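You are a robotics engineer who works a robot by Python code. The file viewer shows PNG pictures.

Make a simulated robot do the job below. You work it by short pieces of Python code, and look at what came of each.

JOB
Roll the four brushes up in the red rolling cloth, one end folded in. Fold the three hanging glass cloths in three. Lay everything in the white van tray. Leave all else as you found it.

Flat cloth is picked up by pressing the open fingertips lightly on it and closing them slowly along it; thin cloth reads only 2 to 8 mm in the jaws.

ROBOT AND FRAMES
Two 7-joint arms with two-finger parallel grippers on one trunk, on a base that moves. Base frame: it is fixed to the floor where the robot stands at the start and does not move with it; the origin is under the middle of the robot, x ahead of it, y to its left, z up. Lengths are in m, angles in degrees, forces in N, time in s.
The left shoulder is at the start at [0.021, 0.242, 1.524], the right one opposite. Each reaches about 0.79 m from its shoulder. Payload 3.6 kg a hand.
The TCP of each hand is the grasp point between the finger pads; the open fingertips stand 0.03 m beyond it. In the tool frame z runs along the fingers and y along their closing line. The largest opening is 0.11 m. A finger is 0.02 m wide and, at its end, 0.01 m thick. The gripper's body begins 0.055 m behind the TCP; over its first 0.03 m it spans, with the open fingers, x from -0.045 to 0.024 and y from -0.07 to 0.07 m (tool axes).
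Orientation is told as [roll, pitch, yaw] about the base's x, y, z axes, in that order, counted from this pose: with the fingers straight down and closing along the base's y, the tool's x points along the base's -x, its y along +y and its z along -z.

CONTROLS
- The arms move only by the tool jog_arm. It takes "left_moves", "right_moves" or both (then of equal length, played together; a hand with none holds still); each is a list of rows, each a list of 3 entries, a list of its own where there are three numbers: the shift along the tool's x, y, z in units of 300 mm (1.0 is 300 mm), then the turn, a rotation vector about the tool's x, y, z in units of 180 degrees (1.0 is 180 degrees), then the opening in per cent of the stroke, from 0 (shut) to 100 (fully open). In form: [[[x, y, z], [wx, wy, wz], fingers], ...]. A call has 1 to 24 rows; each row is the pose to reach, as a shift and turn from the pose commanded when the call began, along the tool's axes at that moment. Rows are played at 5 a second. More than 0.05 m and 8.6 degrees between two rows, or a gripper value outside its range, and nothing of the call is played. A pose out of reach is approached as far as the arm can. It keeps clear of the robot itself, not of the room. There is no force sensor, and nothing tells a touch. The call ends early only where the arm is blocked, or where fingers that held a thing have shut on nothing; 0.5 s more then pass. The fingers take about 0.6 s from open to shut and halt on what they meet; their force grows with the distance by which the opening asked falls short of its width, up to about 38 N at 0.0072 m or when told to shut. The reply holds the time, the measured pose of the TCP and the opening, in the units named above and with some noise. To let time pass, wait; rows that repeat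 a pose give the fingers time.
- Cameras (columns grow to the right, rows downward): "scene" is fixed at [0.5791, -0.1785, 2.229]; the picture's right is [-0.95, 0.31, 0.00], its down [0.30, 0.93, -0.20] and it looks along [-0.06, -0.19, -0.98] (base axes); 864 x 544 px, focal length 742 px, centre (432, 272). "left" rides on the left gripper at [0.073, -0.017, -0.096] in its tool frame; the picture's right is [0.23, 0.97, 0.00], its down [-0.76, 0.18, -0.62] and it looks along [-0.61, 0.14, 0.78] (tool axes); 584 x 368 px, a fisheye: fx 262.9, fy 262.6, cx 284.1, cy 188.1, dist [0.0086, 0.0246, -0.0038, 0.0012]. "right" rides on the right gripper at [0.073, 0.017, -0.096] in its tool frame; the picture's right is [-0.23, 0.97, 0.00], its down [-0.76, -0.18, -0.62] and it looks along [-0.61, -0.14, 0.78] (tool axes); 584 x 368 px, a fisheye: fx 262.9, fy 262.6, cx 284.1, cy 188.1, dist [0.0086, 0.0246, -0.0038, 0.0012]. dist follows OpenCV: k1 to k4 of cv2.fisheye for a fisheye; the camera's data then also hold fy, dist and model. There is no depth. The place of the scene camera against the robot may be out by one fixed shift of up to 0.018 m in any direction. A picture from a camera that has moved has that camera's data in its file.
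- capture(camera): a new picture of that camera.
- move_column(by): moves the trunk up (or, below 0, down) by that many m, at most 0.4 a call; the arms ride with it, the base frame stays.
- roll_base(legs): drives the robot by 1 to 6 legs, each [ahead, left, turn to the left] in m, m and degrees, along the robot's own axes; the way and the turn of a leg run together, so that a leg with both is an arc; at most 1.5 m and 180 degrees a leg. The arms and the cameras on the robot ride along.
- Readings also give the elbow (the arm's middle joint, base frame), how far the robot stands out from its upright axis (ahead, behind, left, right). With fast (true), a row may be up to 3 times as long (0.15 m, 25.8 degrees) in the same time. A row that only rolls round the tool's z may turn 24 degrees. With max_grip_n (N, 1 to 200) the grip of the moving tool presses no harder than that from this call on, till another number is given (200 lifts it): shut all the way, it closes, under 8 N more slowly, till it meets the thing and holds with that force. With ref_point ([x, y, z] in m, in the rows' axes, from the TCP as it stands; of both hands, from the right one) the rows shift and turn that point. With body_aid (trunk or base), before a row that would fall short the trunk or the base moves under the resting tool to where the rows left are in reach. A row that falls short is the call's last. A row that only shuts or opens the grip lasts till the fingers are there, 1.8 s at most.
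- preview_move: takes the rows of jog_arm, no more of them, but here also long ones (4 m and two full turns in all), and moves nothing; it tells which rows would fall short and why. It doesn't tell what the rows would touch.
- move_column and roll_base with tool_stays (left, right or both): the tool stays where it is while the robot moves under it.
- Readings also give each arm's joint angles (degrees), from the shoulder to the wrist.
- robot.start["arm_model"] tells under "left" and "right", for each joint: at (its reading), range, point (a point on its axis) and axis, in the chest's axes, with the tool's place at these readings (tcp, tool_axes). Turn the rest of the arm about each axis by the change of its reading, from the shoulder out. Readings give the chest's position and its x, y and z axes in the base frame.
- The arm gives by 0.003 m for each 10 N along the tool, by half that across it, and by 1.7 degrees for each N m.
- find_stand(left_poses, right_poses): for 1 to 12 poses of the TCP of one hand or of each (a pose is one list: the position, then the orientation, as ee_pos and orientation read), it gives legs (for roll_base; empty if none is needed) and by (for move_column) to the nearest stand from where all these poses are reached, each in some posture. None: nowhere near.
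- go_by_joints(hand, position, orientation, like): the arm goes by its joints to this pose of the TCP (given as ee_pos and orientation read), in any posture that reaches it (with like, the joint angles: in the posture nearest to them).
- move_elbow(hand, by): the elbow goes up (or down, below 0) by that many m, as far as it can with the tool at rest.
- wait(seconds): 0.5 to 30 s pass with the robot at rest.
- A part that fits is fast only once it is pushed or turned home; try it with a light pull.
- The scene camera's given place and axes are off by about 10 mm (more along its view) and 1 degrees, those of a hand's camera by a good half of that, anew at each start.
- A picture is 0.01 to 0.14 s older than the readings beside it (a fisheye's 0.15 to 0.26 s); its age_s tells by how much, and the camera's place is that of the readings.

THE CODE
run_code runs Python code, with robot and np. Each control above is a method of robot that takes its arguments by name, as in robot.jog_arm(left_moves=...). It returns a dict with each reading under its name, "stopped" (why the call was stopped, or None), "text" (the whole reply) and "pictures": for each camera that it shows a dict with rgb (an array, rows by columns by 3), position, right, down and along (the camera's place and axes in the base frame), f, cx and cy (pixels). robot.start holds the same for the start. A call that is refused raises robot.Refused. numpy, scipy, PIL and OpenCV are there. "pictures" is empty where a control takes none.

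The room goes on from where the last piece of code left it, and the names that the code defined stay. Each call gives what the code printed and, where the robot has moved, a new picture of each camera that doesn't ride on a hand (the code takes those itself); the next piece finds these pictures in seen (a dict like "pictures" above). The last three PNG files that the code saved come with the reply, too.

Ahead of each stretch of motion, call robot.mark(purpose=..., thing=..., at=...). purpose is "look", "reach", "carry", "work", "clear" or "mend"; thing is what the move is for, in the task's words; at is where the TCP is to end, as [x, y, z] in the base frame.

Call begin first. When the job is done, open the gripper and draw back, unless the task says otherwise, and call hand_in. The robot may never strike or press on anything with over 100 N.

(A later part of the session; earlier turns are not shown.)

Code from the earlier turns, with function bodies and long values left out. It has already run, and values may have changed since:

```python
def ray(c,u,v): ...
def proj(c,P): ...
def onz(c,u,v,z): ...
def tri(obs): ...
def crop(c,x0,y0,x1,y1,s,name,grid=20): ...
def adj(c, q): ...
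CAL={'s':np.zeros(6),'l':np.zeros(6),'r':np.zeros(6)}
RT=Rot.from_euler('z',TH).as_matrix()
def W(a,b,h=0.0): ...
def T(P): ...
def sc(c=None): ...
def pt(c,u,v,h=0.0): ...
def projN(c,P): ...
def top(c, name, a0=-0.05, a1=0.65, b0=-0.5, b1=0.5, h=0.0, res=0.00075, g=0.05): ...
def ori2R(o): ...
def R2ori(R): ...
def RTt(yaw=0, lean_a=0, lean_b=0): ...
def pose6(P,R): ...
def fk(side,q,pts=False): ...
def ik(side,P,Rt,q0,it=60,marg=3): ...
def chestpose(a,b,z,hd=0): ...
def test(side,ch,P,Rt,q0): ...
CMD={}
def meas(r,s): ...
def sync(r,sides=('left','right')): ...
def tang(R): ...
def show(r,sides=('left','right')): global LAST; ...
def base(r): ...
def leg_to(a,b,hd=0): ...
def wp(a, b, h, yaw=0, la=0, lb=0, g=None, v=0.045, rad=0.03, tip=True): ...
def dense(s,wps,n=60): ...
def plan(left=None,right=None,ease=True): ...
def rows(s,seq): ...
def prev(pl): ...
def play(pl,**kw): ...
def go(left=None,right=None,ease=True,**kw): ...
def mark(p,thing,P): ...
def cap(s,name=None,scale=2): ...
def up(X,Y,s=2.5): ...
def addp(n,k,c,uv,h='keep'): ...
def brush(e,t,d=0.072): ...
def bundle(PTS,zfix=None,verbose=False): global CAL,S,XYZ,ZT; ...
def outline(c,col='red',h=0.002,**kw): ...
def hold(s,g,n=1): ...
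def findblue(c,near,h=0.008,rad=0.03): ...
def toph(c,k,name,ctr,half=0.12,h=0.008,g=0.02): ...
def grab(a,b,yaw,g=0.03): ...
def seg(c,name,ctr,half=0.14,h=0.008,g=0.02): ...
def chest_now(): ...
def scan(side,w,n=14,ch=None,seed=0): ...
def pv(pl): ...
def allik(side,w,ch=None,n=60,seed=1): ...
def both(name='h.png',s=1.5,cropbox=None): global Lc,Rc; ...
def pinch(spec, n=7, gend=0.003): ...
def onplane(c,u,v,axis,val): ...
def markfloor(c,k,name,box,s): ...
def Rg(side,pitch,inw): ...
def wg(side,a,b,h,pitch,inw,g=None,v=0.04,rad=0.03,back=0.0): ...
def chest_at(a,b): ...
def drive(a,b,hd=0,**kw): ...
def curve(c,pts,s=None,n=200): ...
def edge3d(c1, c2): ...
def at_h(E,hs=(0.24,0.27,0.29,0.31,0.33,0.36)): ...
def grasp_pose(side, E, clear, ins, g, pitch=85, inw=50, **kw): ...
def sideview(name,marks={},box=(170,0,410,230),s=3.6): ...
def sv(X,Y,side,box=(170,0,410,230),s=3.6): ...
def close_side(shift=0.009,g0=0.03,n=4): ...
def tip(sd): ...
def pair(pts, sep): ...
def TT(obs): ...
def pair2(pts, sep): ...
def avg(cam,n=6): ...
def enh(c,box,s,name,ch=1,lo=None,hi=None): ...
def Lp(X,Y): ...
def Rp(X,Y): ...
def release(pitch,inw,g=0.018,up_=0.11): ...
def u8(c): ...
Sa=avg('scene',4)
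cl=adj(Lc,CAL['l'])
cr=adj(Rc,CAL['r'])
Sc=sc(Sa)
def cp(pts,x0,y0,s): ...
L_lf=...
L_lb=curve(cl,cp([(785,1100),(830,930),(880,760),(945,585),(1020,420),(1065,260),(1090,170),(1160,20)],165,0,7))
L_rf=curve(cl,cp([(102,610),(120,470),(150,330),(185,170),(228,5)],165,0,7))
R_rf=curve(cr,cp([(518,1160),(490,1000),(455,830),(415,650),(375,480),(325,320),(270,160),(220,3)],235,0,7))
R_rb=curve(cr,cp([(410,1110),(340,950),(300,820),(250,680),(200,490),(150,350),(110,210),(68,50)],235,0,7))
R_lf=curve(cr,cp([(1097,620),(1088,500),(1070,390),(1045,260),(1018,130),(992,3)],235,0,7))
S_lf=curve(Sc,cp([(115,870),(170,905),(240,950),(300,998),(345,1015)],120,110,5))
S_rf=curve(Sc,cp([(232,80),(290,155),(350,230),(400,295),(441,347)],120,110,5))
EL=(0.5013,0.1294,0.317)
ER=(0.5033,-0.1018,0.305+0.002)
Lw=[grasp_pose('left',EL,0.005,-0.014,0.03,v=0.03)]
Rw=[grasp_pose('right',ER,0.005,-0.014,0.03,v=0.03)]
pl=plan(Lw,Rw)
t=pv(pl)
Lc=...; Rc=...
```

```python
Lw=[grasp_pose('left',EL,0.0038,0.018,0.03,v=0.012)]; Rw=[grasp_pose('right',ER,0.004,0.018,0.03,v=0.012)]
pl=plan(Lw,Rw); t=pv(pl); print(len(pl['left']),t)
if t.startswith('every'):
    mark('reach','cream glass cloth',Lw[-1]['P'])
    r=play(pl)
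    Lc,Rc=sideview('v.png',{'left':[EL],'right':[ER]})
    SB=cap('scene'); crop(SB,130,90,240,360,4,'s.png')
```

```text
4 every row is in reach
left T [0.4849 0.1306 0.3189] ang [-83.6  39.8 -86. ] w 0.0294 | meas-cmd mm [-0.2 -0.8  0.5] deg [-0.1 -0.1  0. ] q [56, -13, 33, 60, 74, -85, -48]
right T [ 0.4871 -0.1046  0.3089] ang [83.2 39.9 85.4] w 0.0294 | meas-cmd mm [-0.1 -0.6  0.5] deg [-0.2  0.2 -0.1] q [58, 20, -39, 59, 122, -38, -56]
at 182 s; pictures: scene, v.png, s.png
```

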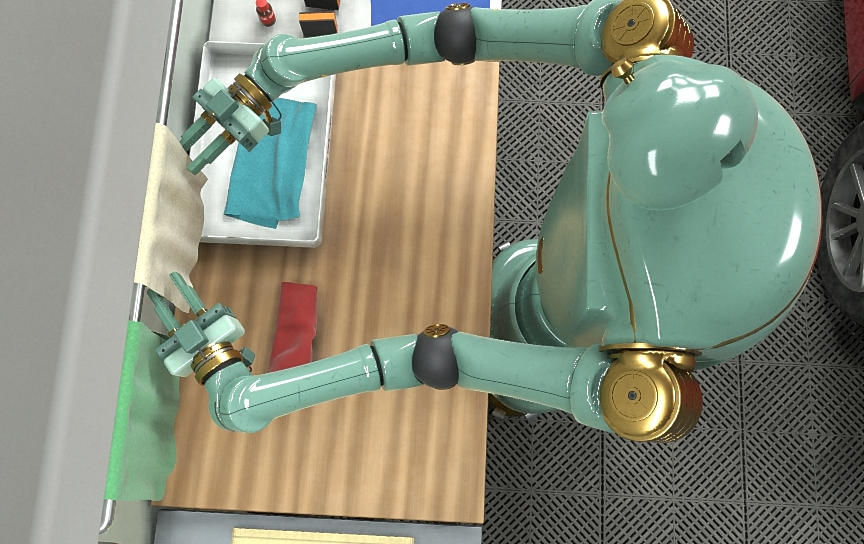

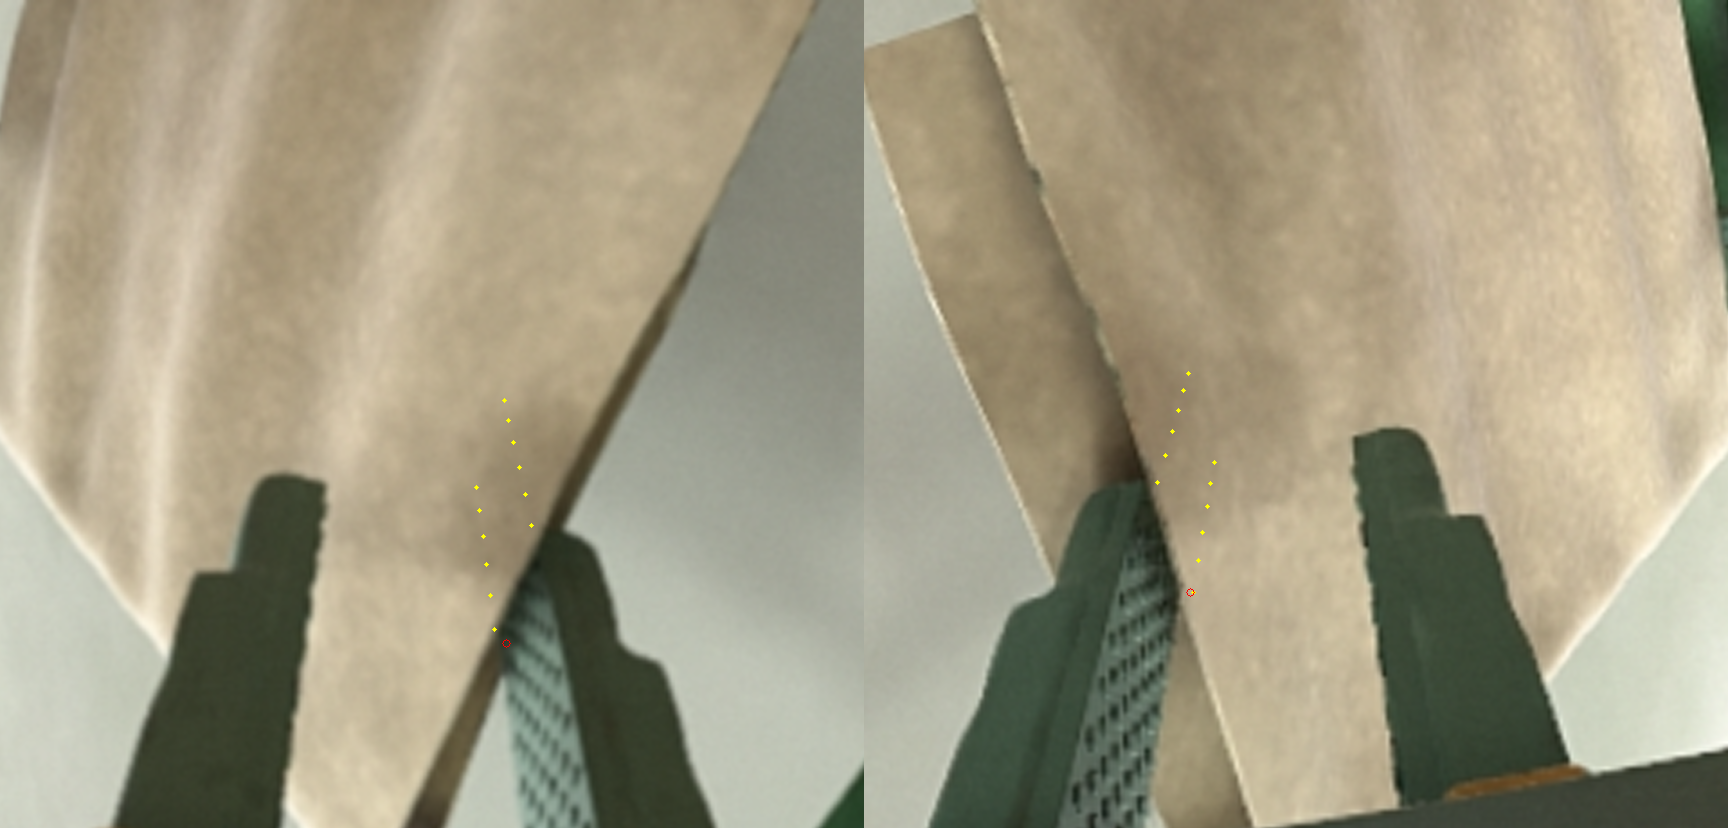

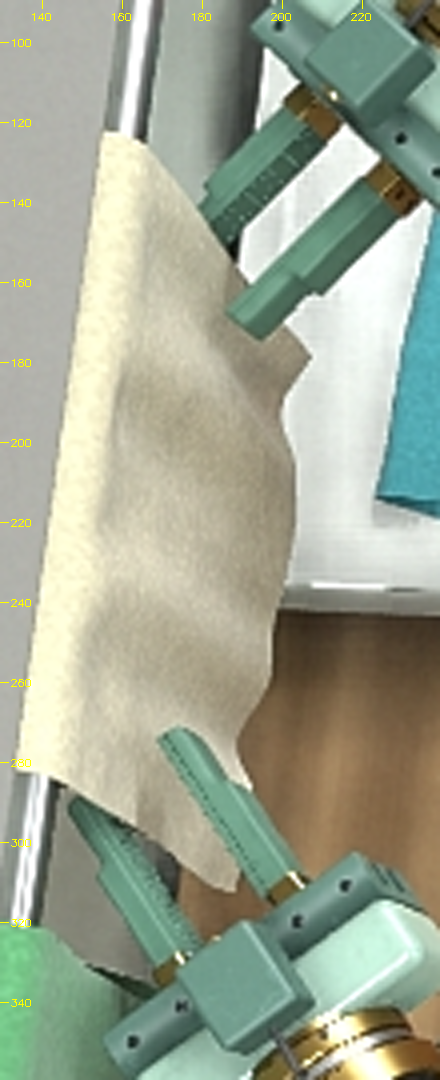

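```python
pl=close_side(0.008,0.03,5)
mark('reach','cream glass cloth',pl['left'][-1][0])
r=play(pl)
Lc,Rc=sideview('v.png',{},box=(150,0,430,230),s=3.2)
SB=cap('scene'); crop(SB,130,90,240,360,4,'s.png')
print(tip('left'),tip('right'))
```

```text
left T [0.4912 0.1364 0.3176] ang [-83.4  39.8 -85.8] w 0.0018 | meas-cmd mm [ 0.  -0.1 -0.3] deg [-0.1  0.1  0. ] q [58, -12, 33, 56, 74, -85, -49]
right T [ 0.4933 -0.1089  0.3078] ang [83.6 39.9 86.1] w 0.0018 | meas-cmd mm [-0.1  0.1 -0.1] deg [ 0.2 -0.1 -0.1] q [58, 18, -36, 55, 124, -40, -58]
[0.5104 0.1136 0.3162] [ 0.5125 -0.0861  0.3062]
at 184 s; pictures: scene, v.png, s.png
```

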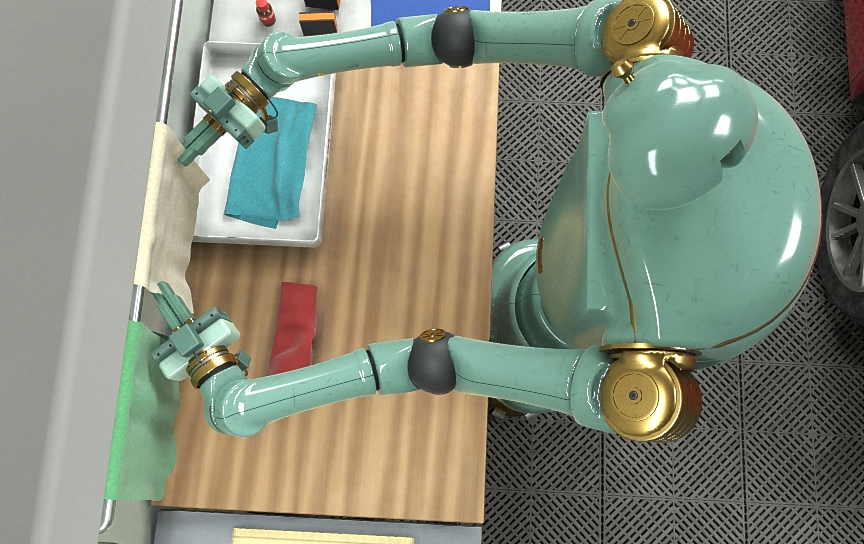

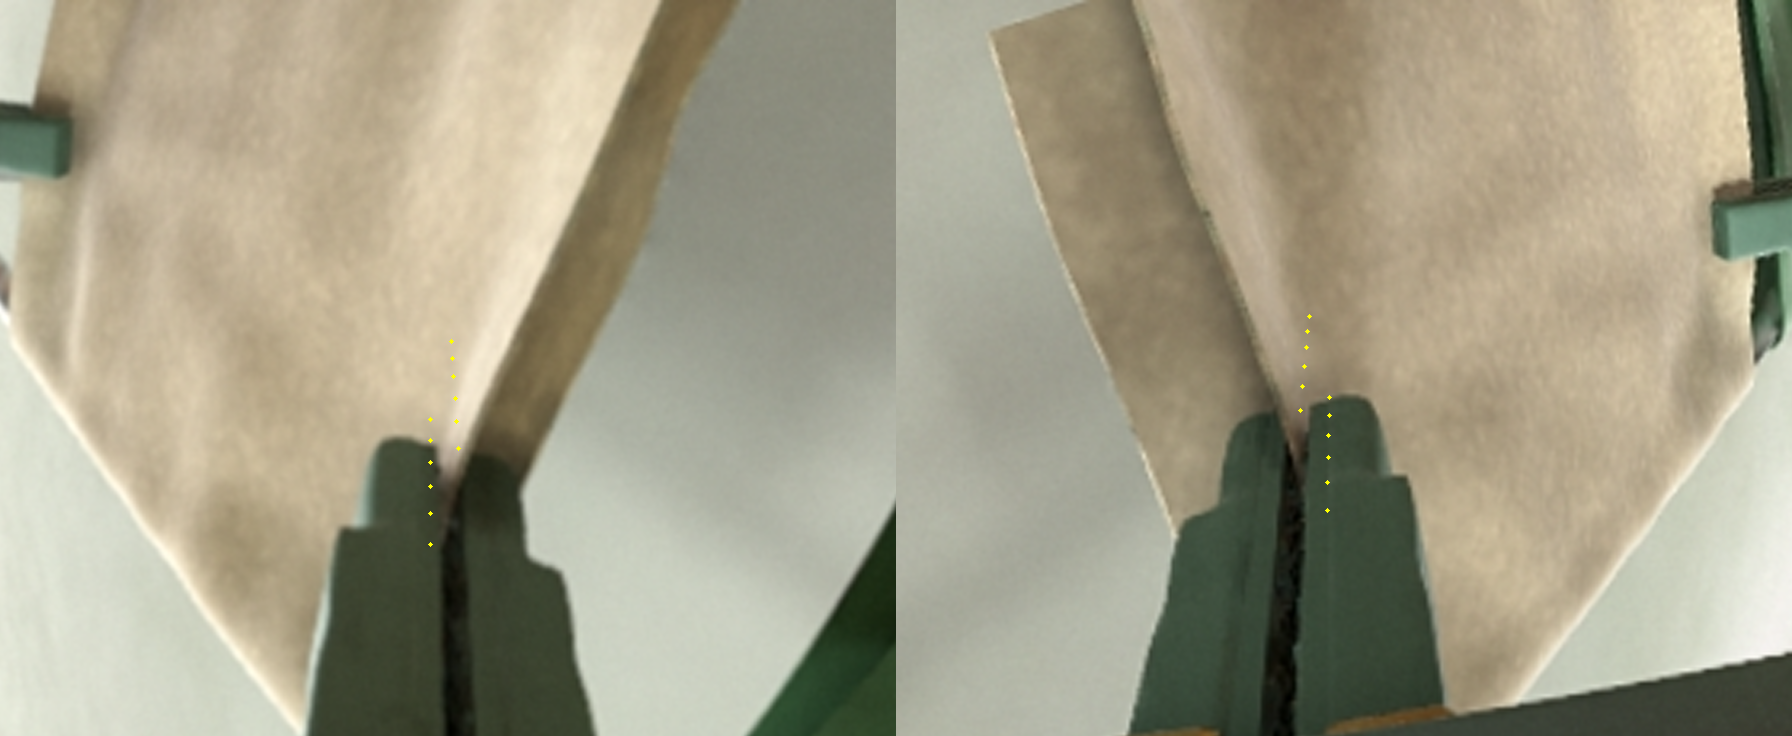

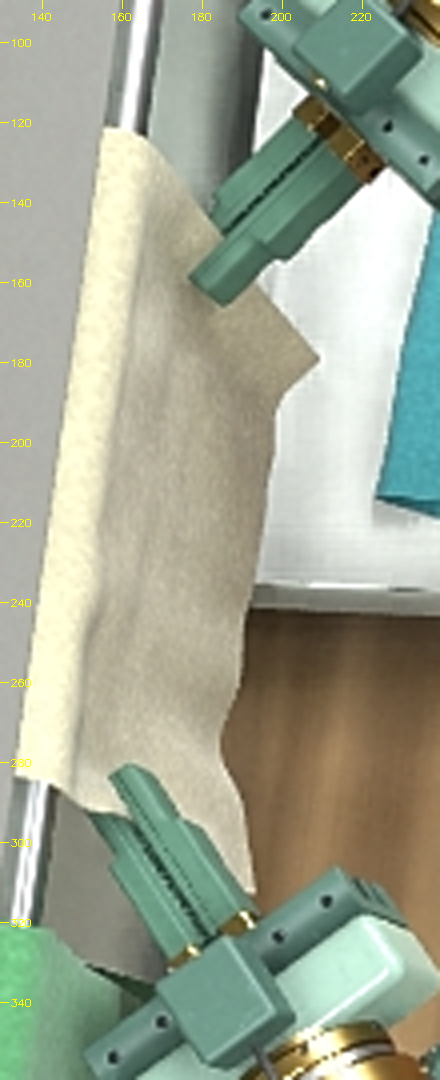

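```python
SEP=float(np.linalg.norm(tip('left')-tip('right')))+0.001; bc=0.0137; print(SEP)
Lw,Rw=pair2([(0.475,0.343,0.476,0.335,bc,76,47,0.018,0.02),(0.41,0.453,0.41,0.447,bc,62,42,0.03,0.03),(0.355,0.53,0.355,0.53,bc,58,38,0.03,0.03),(0.336,0.47,0.336,0.47,bc,48,35,0.03,0.03),(0.352,0.335,0.345,0.335,bc-0.005,30,31,0.035,0.03)],SEP)
pl=plan(Lw,Rw); t=pv(pl); print(len(pl['left']),t)
if t.startswith('every'):
    mark('carry','cream glass cloth: off the rail',Lw[-1]['P'])
    r=play(pl)
    SB=cap('scene'); both('h.png',1.6)
```

```text
0.20089967350752522
17 every row is in reach
left T [0.339  0.124  0.3569] ang [-16.9  25.3 -34.9] w 0.0018 | meas-cmd mm [-0.1 -0.5 -0.4] deg [-0.  -0.1 -0.3] q [52, 7, -10, 100, 93, -135, 75]
right T [ 0.3318 -0.1068  0.3595] ang [16.6 25.5 34.7] w 0.0018 | meas-cmd mm [-0.3  0.4  0.2] deg [-0.1 -0.1 -0.1] q [94, 44, -83, 102, 102, -65, 70]
at 188 s; pictures: scene, h.png
```

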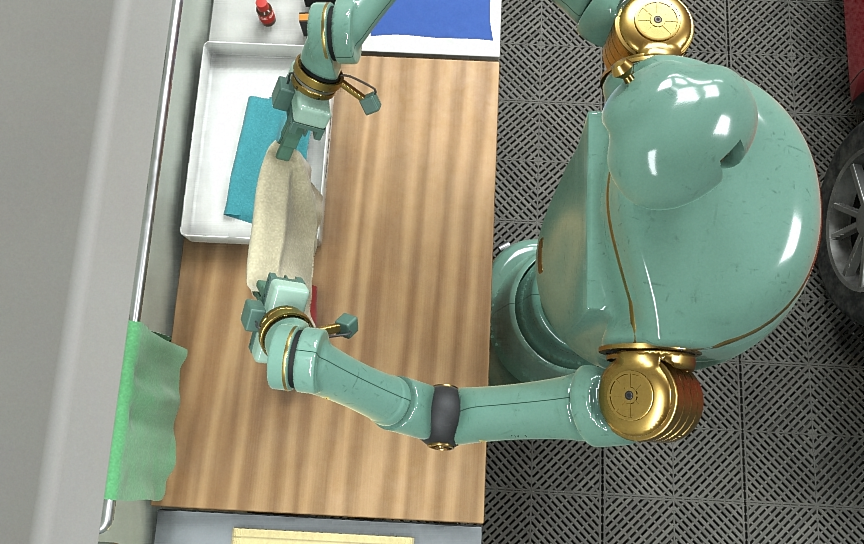

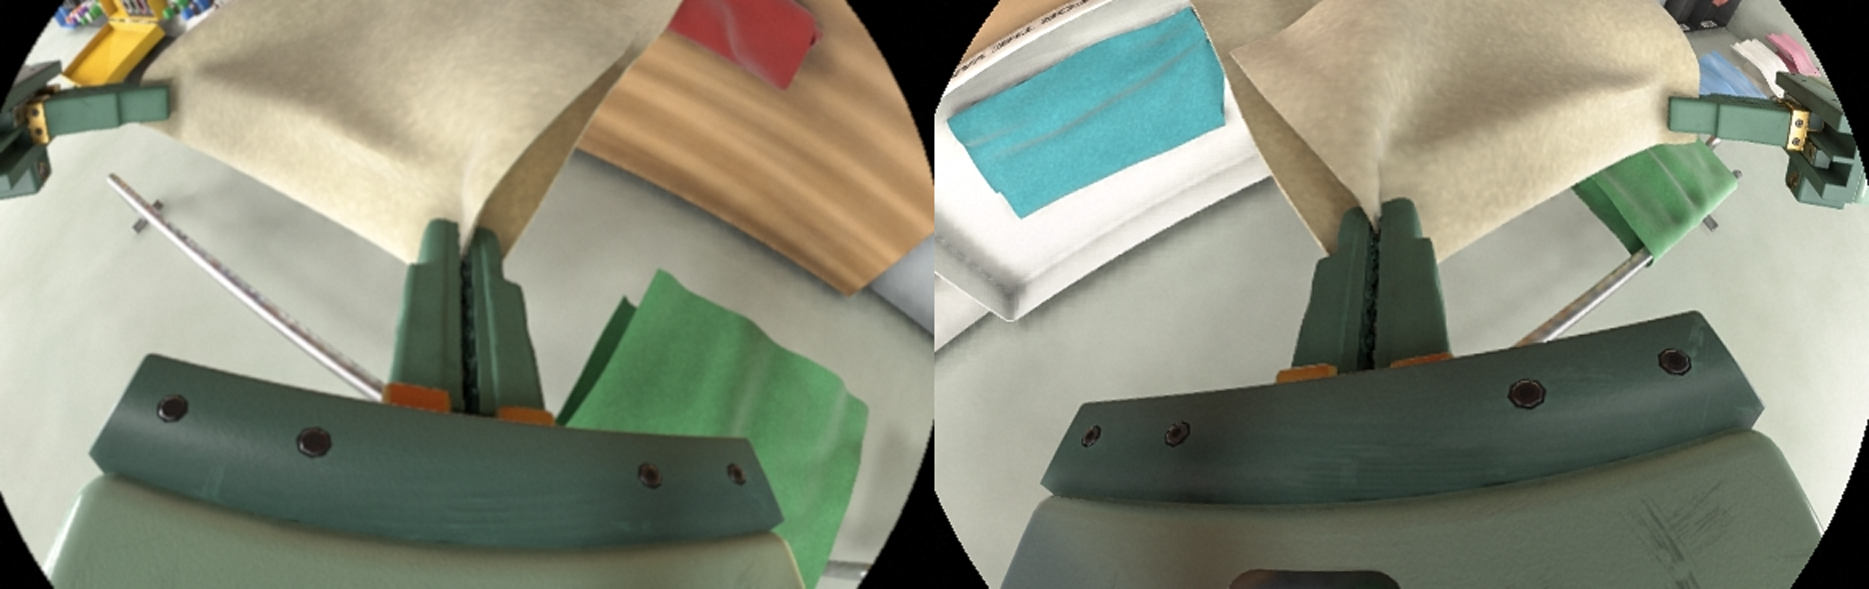

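```python
mark('carry','cream glass cloth: to the tray',CMD['left'][0]+RT@np.array([0,-0.219,0]))
r=drive(-0.216,-0.2155,0.2)
print(tip('left'),tip('right'))
SB=cap('scene'); crop(SB,180,0,380,260,4,'s.png'); both('h.png',1.6)
```

```text
left T [ 0.3407 -0.0897  0.3575] ang [-16.7  25.4 -34.7] w 0.0018 | meas-cmd mm [0. 0. 0.] deg [0. 0. 0.] q [52, 7, -10, 100, 93, -135, 75]
right T [ 0.3339 -0.3208  0.3587] ang [16.9 25.3 35. ] w 0.0018 | meas-cmd mm [0. 0. 0.] deg [0. 0. 0.] q [94, 44, -83, 103, 102, -65, 70]
base T [-0.216  -0.2111] hd 0.3 chest [-0.1867 -0.2134  0.463 ] 1.2836 out [0.58, 0.28, 0.33, 0.51] t 190.2
[ 0.3536 -0.1051  0.3352] [ 0.3467 -0.3053  0.3365]
at 191 s; pictures: scene, s.png, h.png
```

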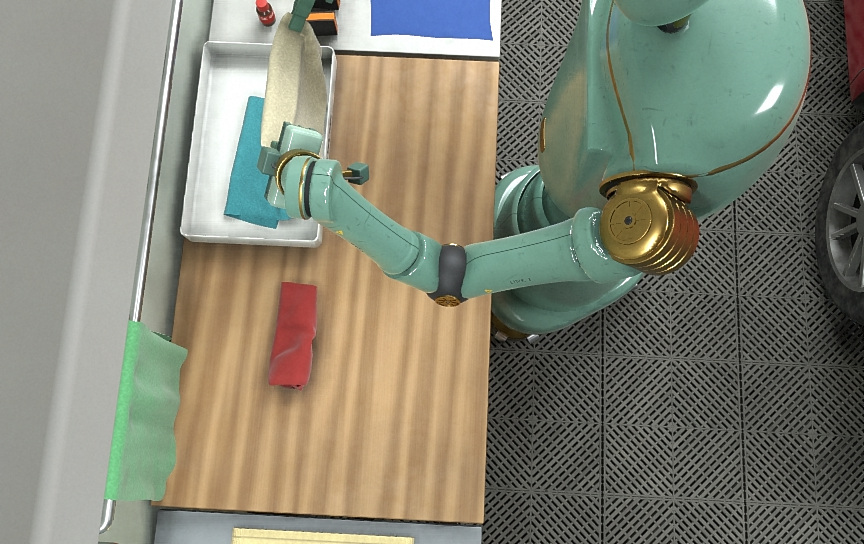

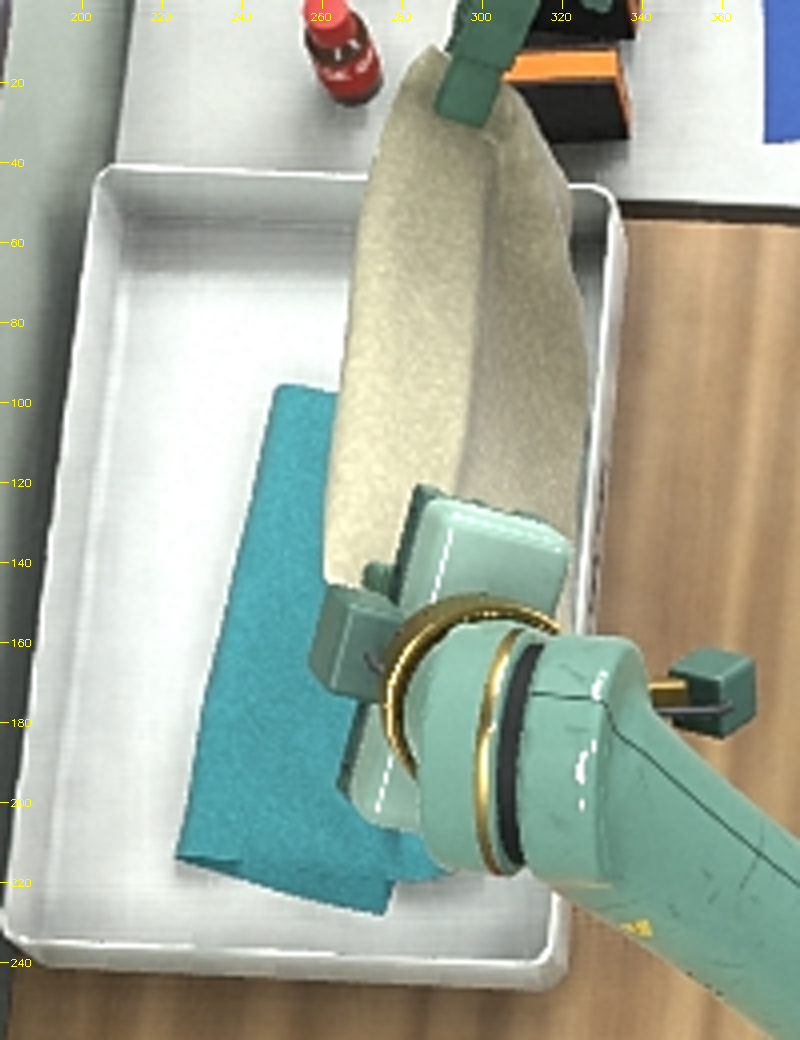

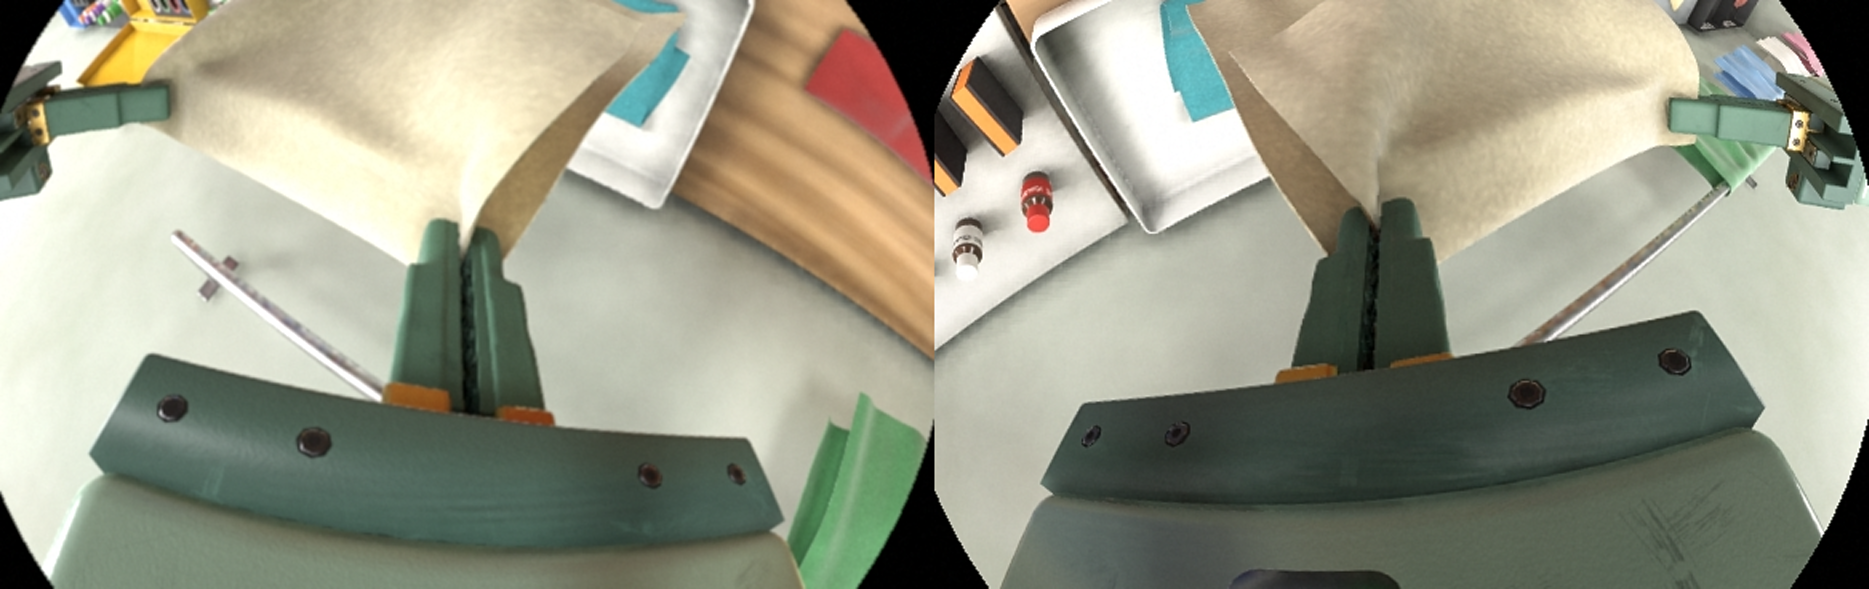

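```python
Sa=avg('scene',4); La=avg('left',4); Ra=avg('right',4)
crop(u8(La),330,0,470,110,9,'l.png',10); crop(u8(Ra),120,0,260,110,9,'r.png',10); crop(u8(Sa),250,0,350,170,6,'s.png',10)
Sc=sc(Sa); cl=adj(La,CAL['l']); cr=adj(Ra,CAL['r'])
print('teal far right (scene 0.495,-0.330,.02):',np.round(pt(cr,*up(1192-934.4,121,1.6),0.018),4),' far left (0.5197,-0.088):',np.round(pt(cl,*up(641,127,1.6),0.009),4))
print('teal s3 corner',np.round(pt(cl,*up(688,54,1.6),0.004),4),np.round(pt(Sc,275.5,227.7,0.004),4))
for sd in ('left','right'): print(sd,np.round(proj(Sc,W(*tip(sd))),1))
```

```text
teal far right (scene 0.495,-0.330,.02): [ 0.4967 -0.3301  0.018 ]  far left (0.5197,-0.088): [ 0.5206 -0.0887  0.009 ]
teal s3 corner [ 0.419  -0.0702  0.004 ] [ 0.4188 -0.0701  0.004 ]
left [276.  148.3]
right [293.2  27.1]
at 192 s; pictures: l.png, r.png, s.png
```

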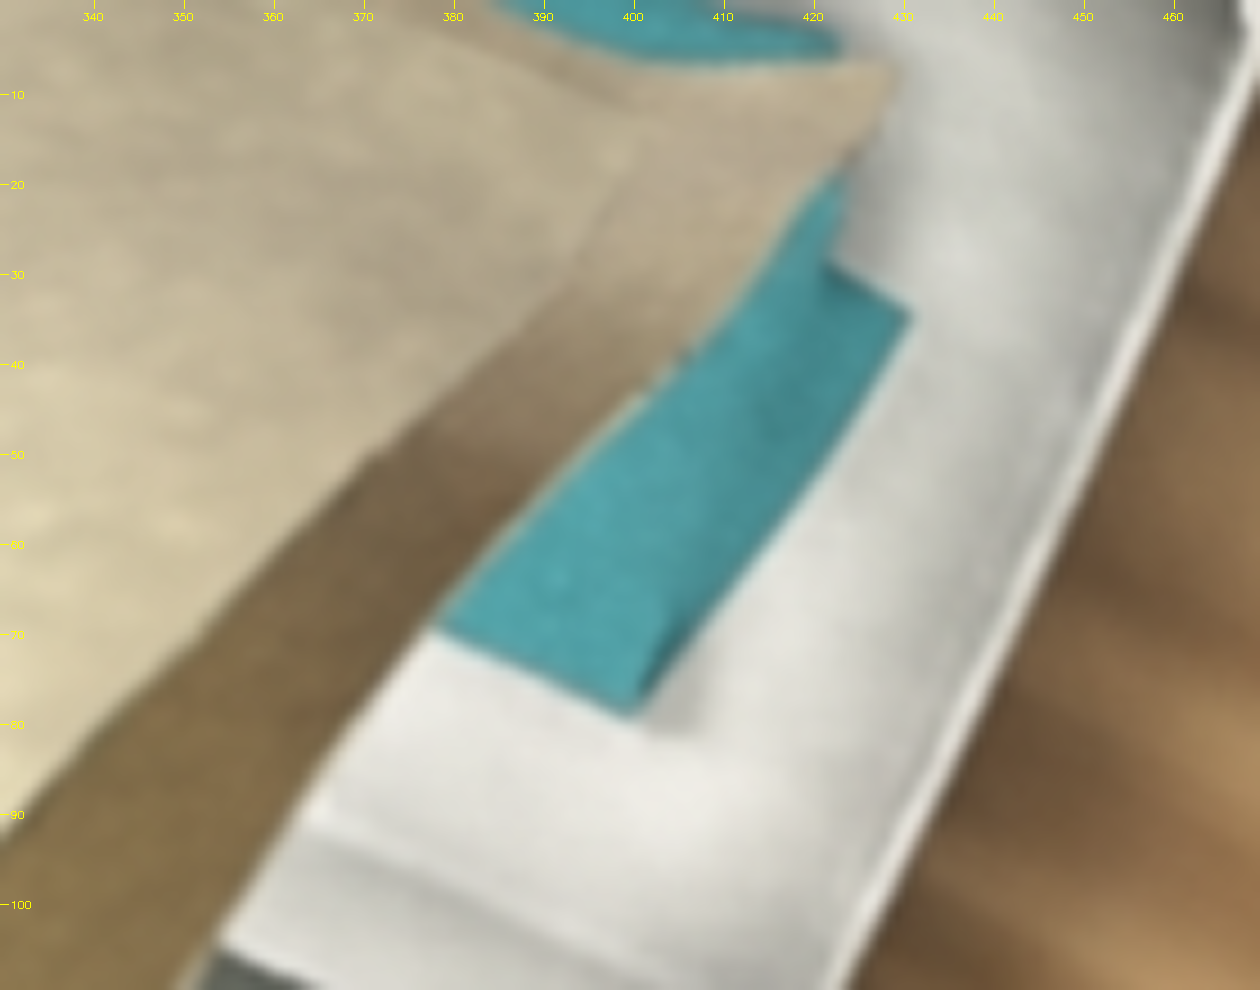

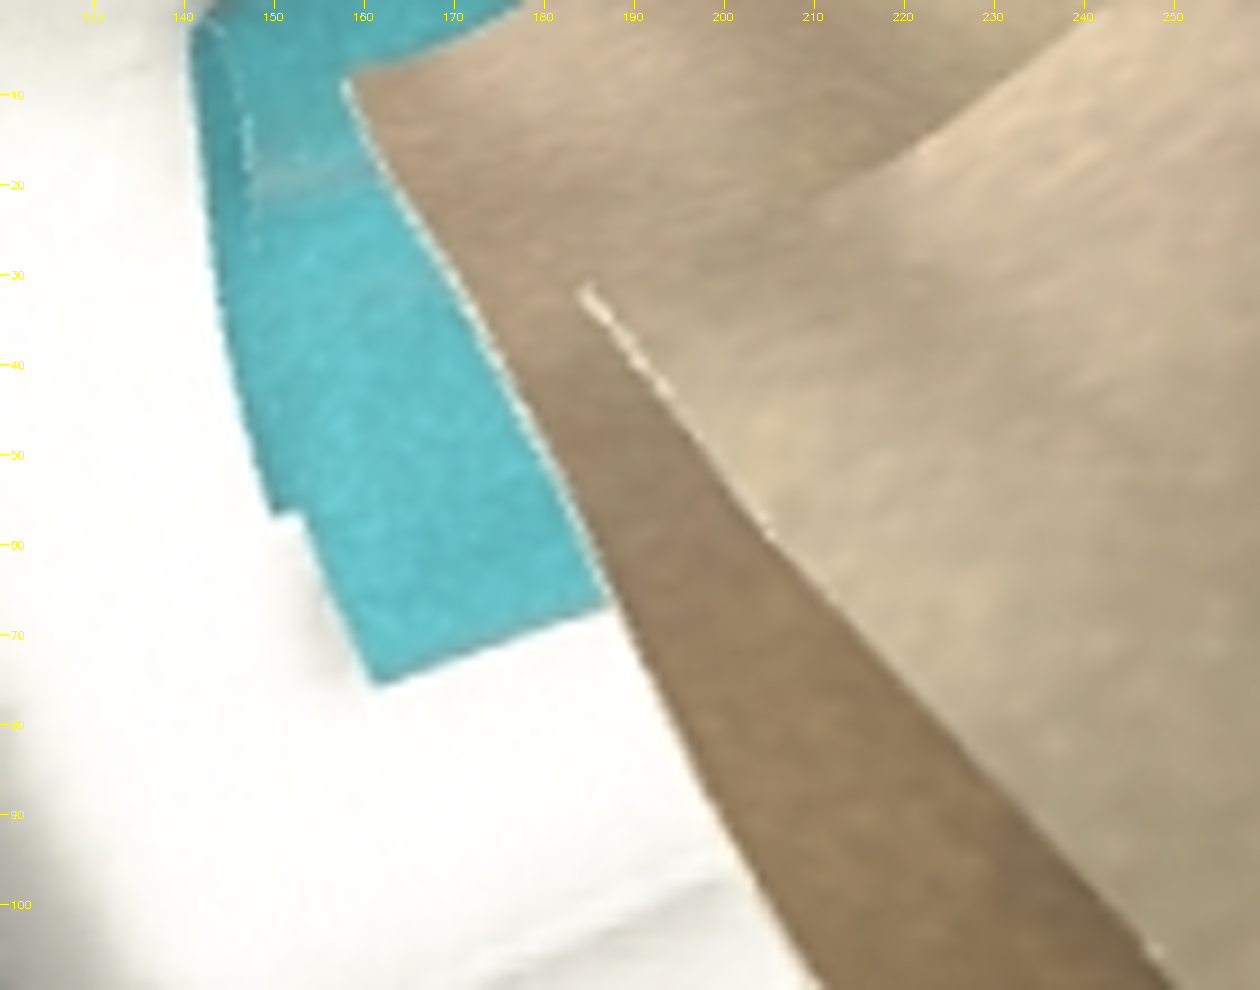

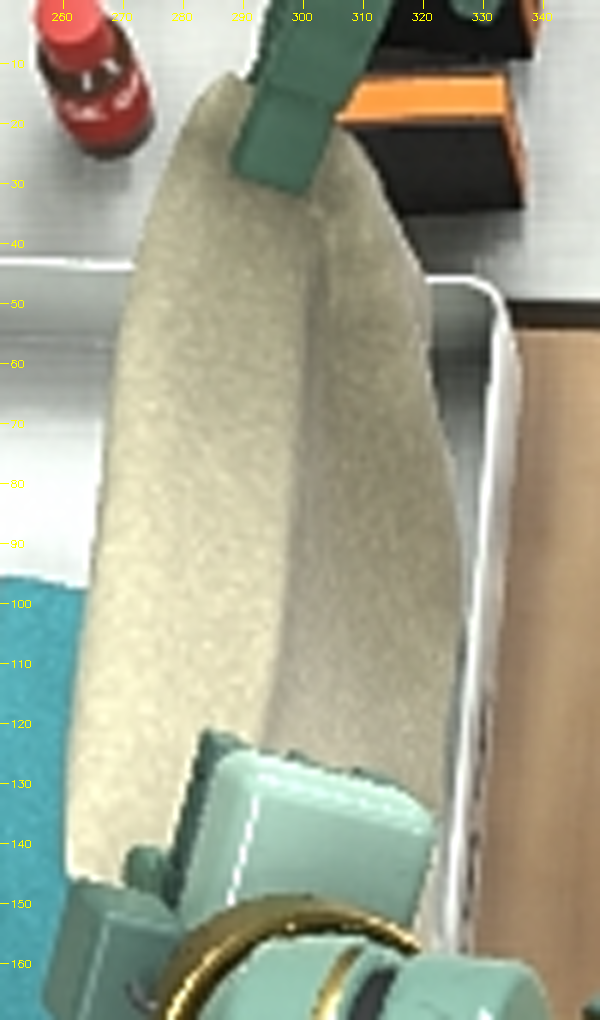

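```python
print('s1R',TT([(cr,184.5,31.5),(Sc,321,48)]))
for h in (0.21,0.22,0.23,0.24):
    P=pt(cr,184.5,31.5,h); Q=pt(cl,401,12,h); print('s1R',np.round(P,4),round(np.linalg.norm(P-tip('right')),3),np.round(proj(Sc,W(*P)),1),' s1L',np.round(Q,4),round(np.linalg.norm(Q-tip('left')),3),np.round(proj(Sc,W(*Q)),1))
for h in (0.08,0.09,0.10,0.11):
    P=pt(cr,158,8.5,h); Q=pt(cl,430,6.5,h); print('s3R',np.round(P,4),round(np.linalg.norm(P-tip('right')),3),' s3L',np.round(Q,4),round(np.linalg.norm(Q-tip('left')),3))
print('s1 mid outline',np.round(pt(Sc,326.5,98,0.22),4),np.round(pt(Sc,323,125,0.22),4),'s2 bulge',np.round(pt(Sc,265,90,0.30),4))
```

```text
s1R (array([ 0.3171, -0.3214,  0.2445]), [0.0012, 0.0012])
s1R [ 0.3338 -0.3138  0.21  ] 0.127 [314.5  62. ]  s1L [ 0.3134 -0.0868  0.21  ] 0.133 [314.4 188.1]
s1R [ 0.3286 -0.3159  0.22  ] 0.118 [316.7  58.2]  s1L [ 0.3091 -0.0852  0.22  ] 0.125 [316.  187.3]
s1R [ 0.3234 -0.318   0.23  ] 0.11 [319.   54.4]  s1L [ 0.3047 -0.0836  0.23  ] 0.118 [317.7 186.4]
s1R [ 0.3182 -0.3201  0.24  ] 0.102 [321.3  50.4]  s1L [ 0.3004 -0.0819  0.24  ] 0.112 [319.4 185.5]
s3R [ 0.3577 -0.3125  0.08  ] 0.257  s3L [ 0.3497 -0.0776  0.08  ] 0.257
s3R [ 0.3538 -0.3138  0.09  ] 0.247  s3L [ 0.346  -0.0769  0.09  ] 0.247
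s3R [ 0.3499 -0.3151  0.1   ] 0.237  s3L [ 0.3423 -0.0762  0.1   ] 0.237
s3R [ 0.3461 -0.3164  0.11  ] 0.227  s3L [ 0.3385 -0.0756  0.11  ] 0.228
s1 mid outline [ 0.3055 -0.2438  0.22  ] [ 0.3072 -0.1949  0.22  ] s2 bulge [ 0.3893 -0.2147  0.3   ]
at 192 s; pictures: none, as the robot has not moved
```

```python
P1=[(0.367,0.295,0.353,0.295,-0.211,30,31,0.02,0.015),(0.385,0.266,0.370,0.266,-0.213,32,31,0.018,0.015),(0.522,0.133,0.507,0.133,-0.218,52,30,0.02,0.02)]
Lw,Rw=pair2(P1,SEP); pl=plan(Lw,Rw); t=pv(pl); print(len(pl['left']),t)
if t.startswith('every'):
    mark('work','cream glass cloth: lay its first third on the stack',Lw[-1]['P'])
    r=play(pl)
    SB=cap('scene'); crop(SB,180,0,380,260,4,'s.png'); both('h.png',1.6)
```

```text
15 every row is in reach
left T [ 0.5015 -0.1024  0.1484] ang [-32.7  42.7 -43.5] w 0.0018 | meas-cmd mm [-0.   0.5 -0.6] deg [-0.2  0.2 -0.3] q [53, -1, -9, 41, 58, -50, -13]
right T [ 0.4865 -0.331   0.1511] ang [32.8 42.9 43.4] w 0.0018 | meas-cmd mm [-0.   2.2  0.1] deg [0.1 0.  0.2] q [67, 22, -78, 53, 90, -22, 10]
at 196 s; pictures: scene, s.png, h.png
```

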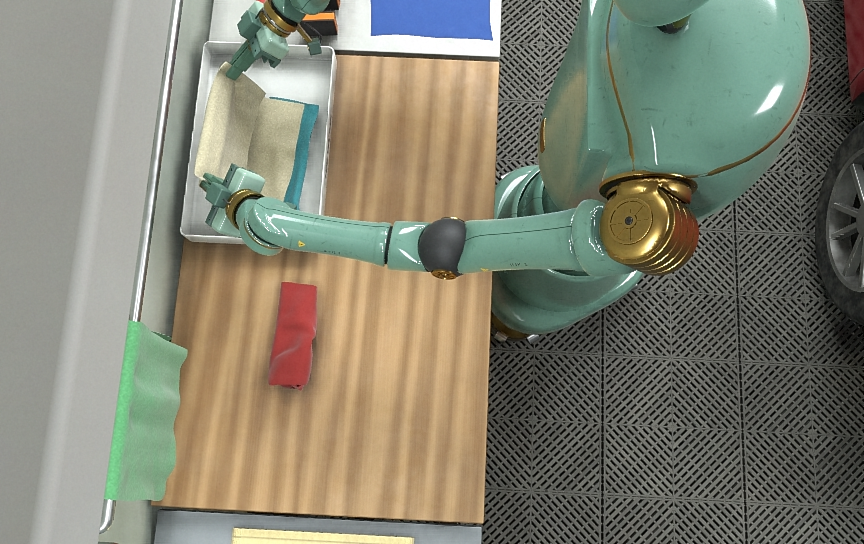

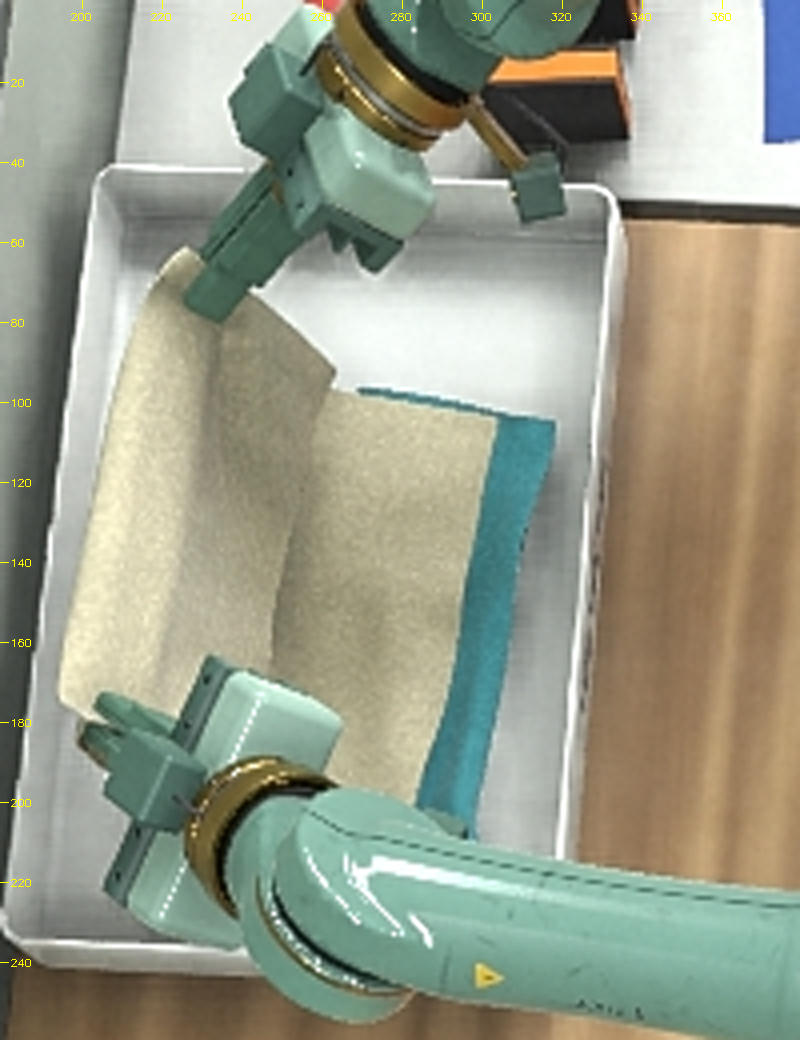

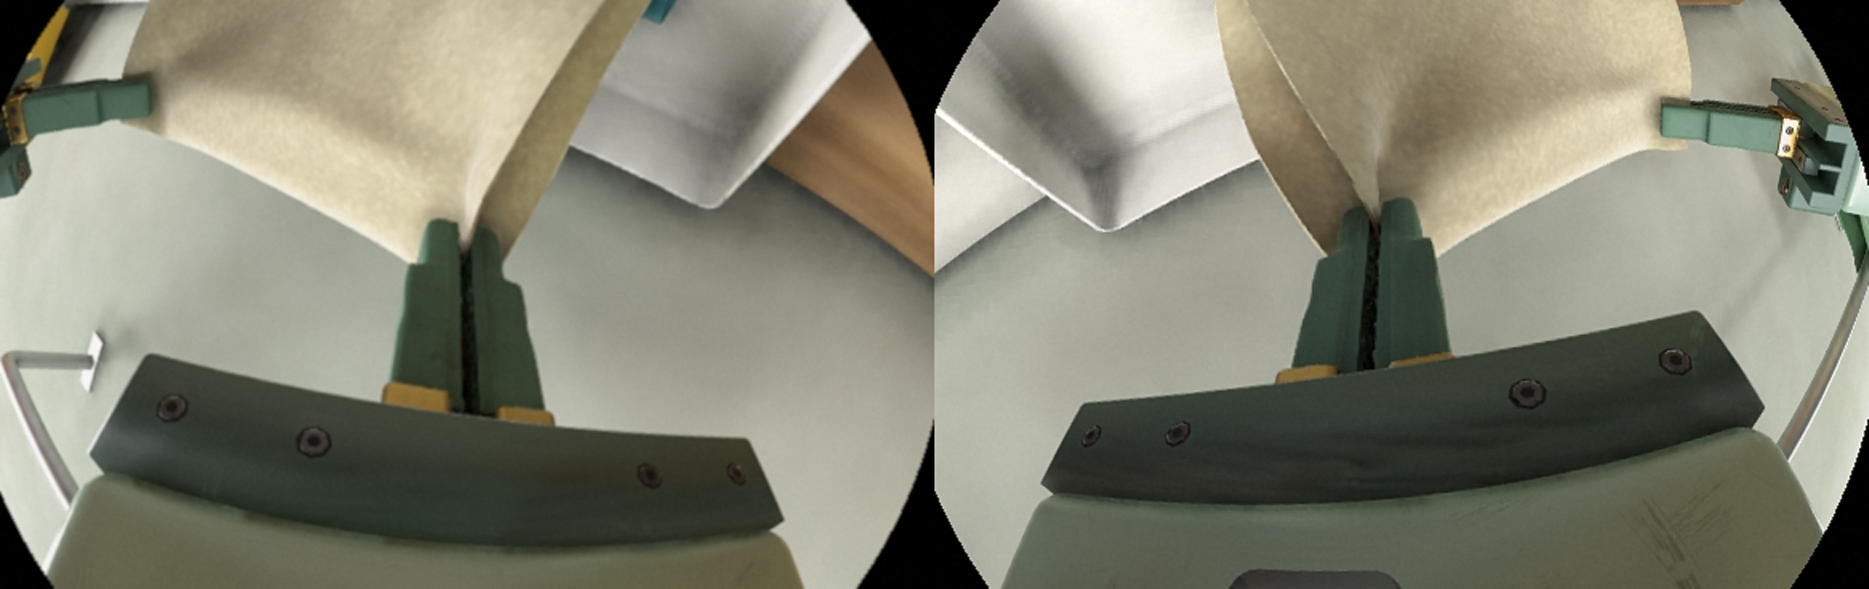

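```python
Sa=avg('scene',4); crop(u8(Sa),190,50,330,220,6,'s.png',10)
Sc=sc(Sa); cl=adj(Lc,CAL['l']); cr=adj(Rc,CAL['r'])
for p in [(303,104),(262,97.5),(295,150),(290,175),(283.5,199)]: print('cream s3',p,np.round(pt(Sc,*p,0.022),4))
for p in [(318,105),(311,133),(304,170),(298,203)]: print('teal near',p,np.round(pt(Sc,*p,0.015),4))
for h in (0.02,0.03,0.04,0.05):
    P=pt(Sc,263.3,93,h); print('s1R',np.round(P,4),round(np.linalg.norm(P-tip('right')),3),np.round(proj(cr,W(*P)),1),' mid',np.round(pt(Sc,253,130,h),4),np.round(pt(Sc,247.5,160,h),4))
print([np.round(up(p[0]-934.4,p[1],1.6),1) for p in [(1246,0),(1290,80)]])
```

```text
cream s3 (303, 104) [ 0.3859 -0.3203  0.022 ]
cream s3 (262, 97.5) [ 0.4681 -0.3294  0.022 ]
cream s3 (295, 150) [ 0.3925 -0.2235  0.022 ]
cream s3 (290, 175) [ 0.3973 -0.1719  0.022 ]
cream s3 (283.5, 199) [ 0.405 -0.123  0.022]
teal near (318, 105) [ 0.3575 -0.323   0.015 ]
teal near (311, 133) [ 0.366  -0.2633  0.015 ]
teal near (304, 170) [ 0.3726 -0.1861  0.015 ]
teal near (298, 203) [ 0.3779 -0.1187  0.015 ]
s1R [ 0.467 -0.34   0.02 ] 0.124 [159.2 -37.4]  mid [ 0.479 -0.261  0.02 ] [ 0.4831 -0.1985  0.02  ]
s1R [ 0.4643 -0.3354  0.03  ] 0.115 [172.1 -34.6]  mid [ 0.4763 -0.2569  0.03  ] [ 0.4802 -0.1948  0.03  ]
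s1R [ 0.4616 -0.3307  0.04  ] 0.106 [186.4 -31.2]  mid [ 0.4735 -0.2528  0.04  ] [ 0.4774 -0.1912  0.04  ]
s1R [ 0.4589 -0.326   0.05  ] 0.098 [202.  -27.2]  mid [ 0.4707 -0.2487  0.05  ] [ 0.4746 -0.1876  0.05  ]
[array([194.6,  -0.2]), array([222.1,  49.8])]
at 196 s; pictures: s.png
```

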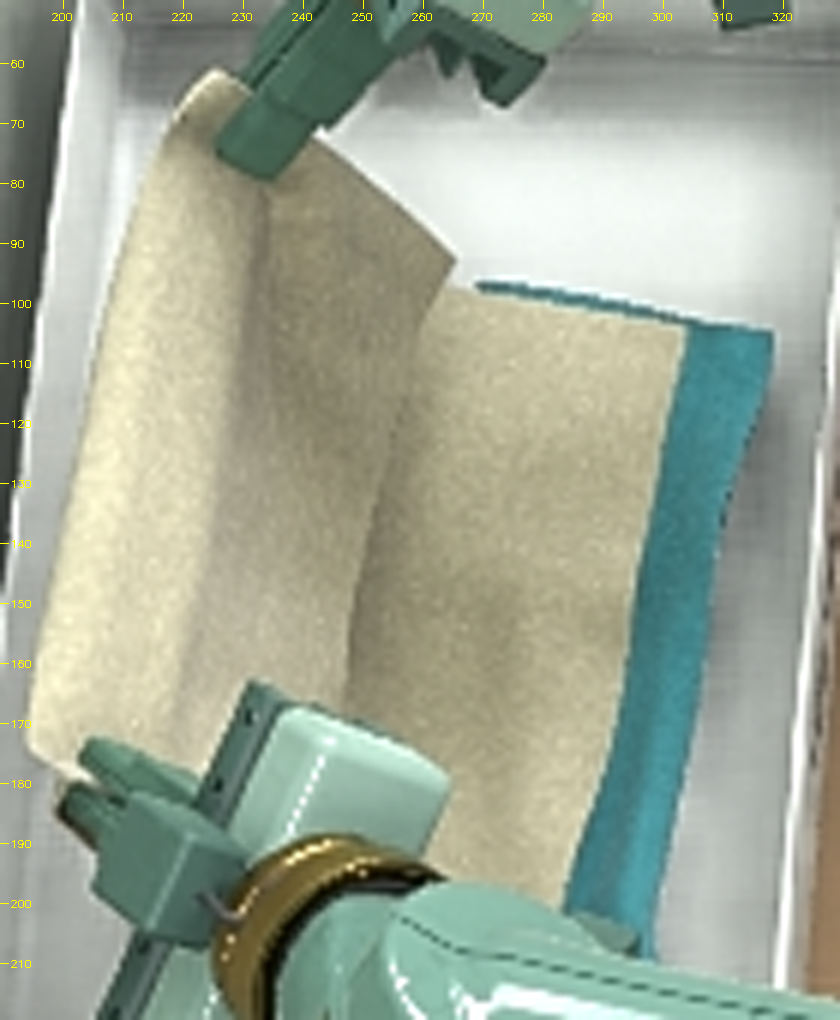

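```python
PA=[(0.534,0.124,0.518,0.123,-0.219,54,30,0.012,0.006),(0.526,0.116,0.509,0.115,-0.218,54,30,0.012,0.008),(0.470,0.113,0.452,0.112,-0.213,46,30,0.018,0.01)]
PC=[(0.432,0.085,0.413,0.085,-0.208,32,28,0.016,0.02),(0.412,0.040,0.392,0.040,-0.205,22,27,0.014,0.02)]
Lw,Rw=pair2(PA+PC,SEP); pl=plan(Lw,Rw); t=pv(pl); print(len(pl['left']),t)
if t.startswith('every'):
    Lw,Rw=pair2(PA,SEP); pl=plan(Lw,Rw)
    mark('work','cream glass cloth: land its short flap',Lw[-1]['P'])
    r=play(pl)
    SB=cap('scene'); crop(SB,180,0,380,260,4,'s.png'); both('h.png',1.6)
```

```text
12 every row is in reach
left T [ 0.451  -0.0976  0.131 ] ang [-27.4  38.5 -39.8] w 0.0018 | meas-cmd mm [-0.3  0.4 -0. ] deg [-0.1  0.  -0.1] q [42, 1, -10, 61, 55, -63, 4]
right T [ 0.4331 -0.3262  0.1321] ang [27.4 38.5 39.9] w 0.0018 | meas-cmd mm [-0.2  1.9  0.1] deg [ 0.2 -0.   0. ] q [66, 30, -83, 69, 71, -25, 38]
at 199 s; pictures: scene, s.png, h.png
```

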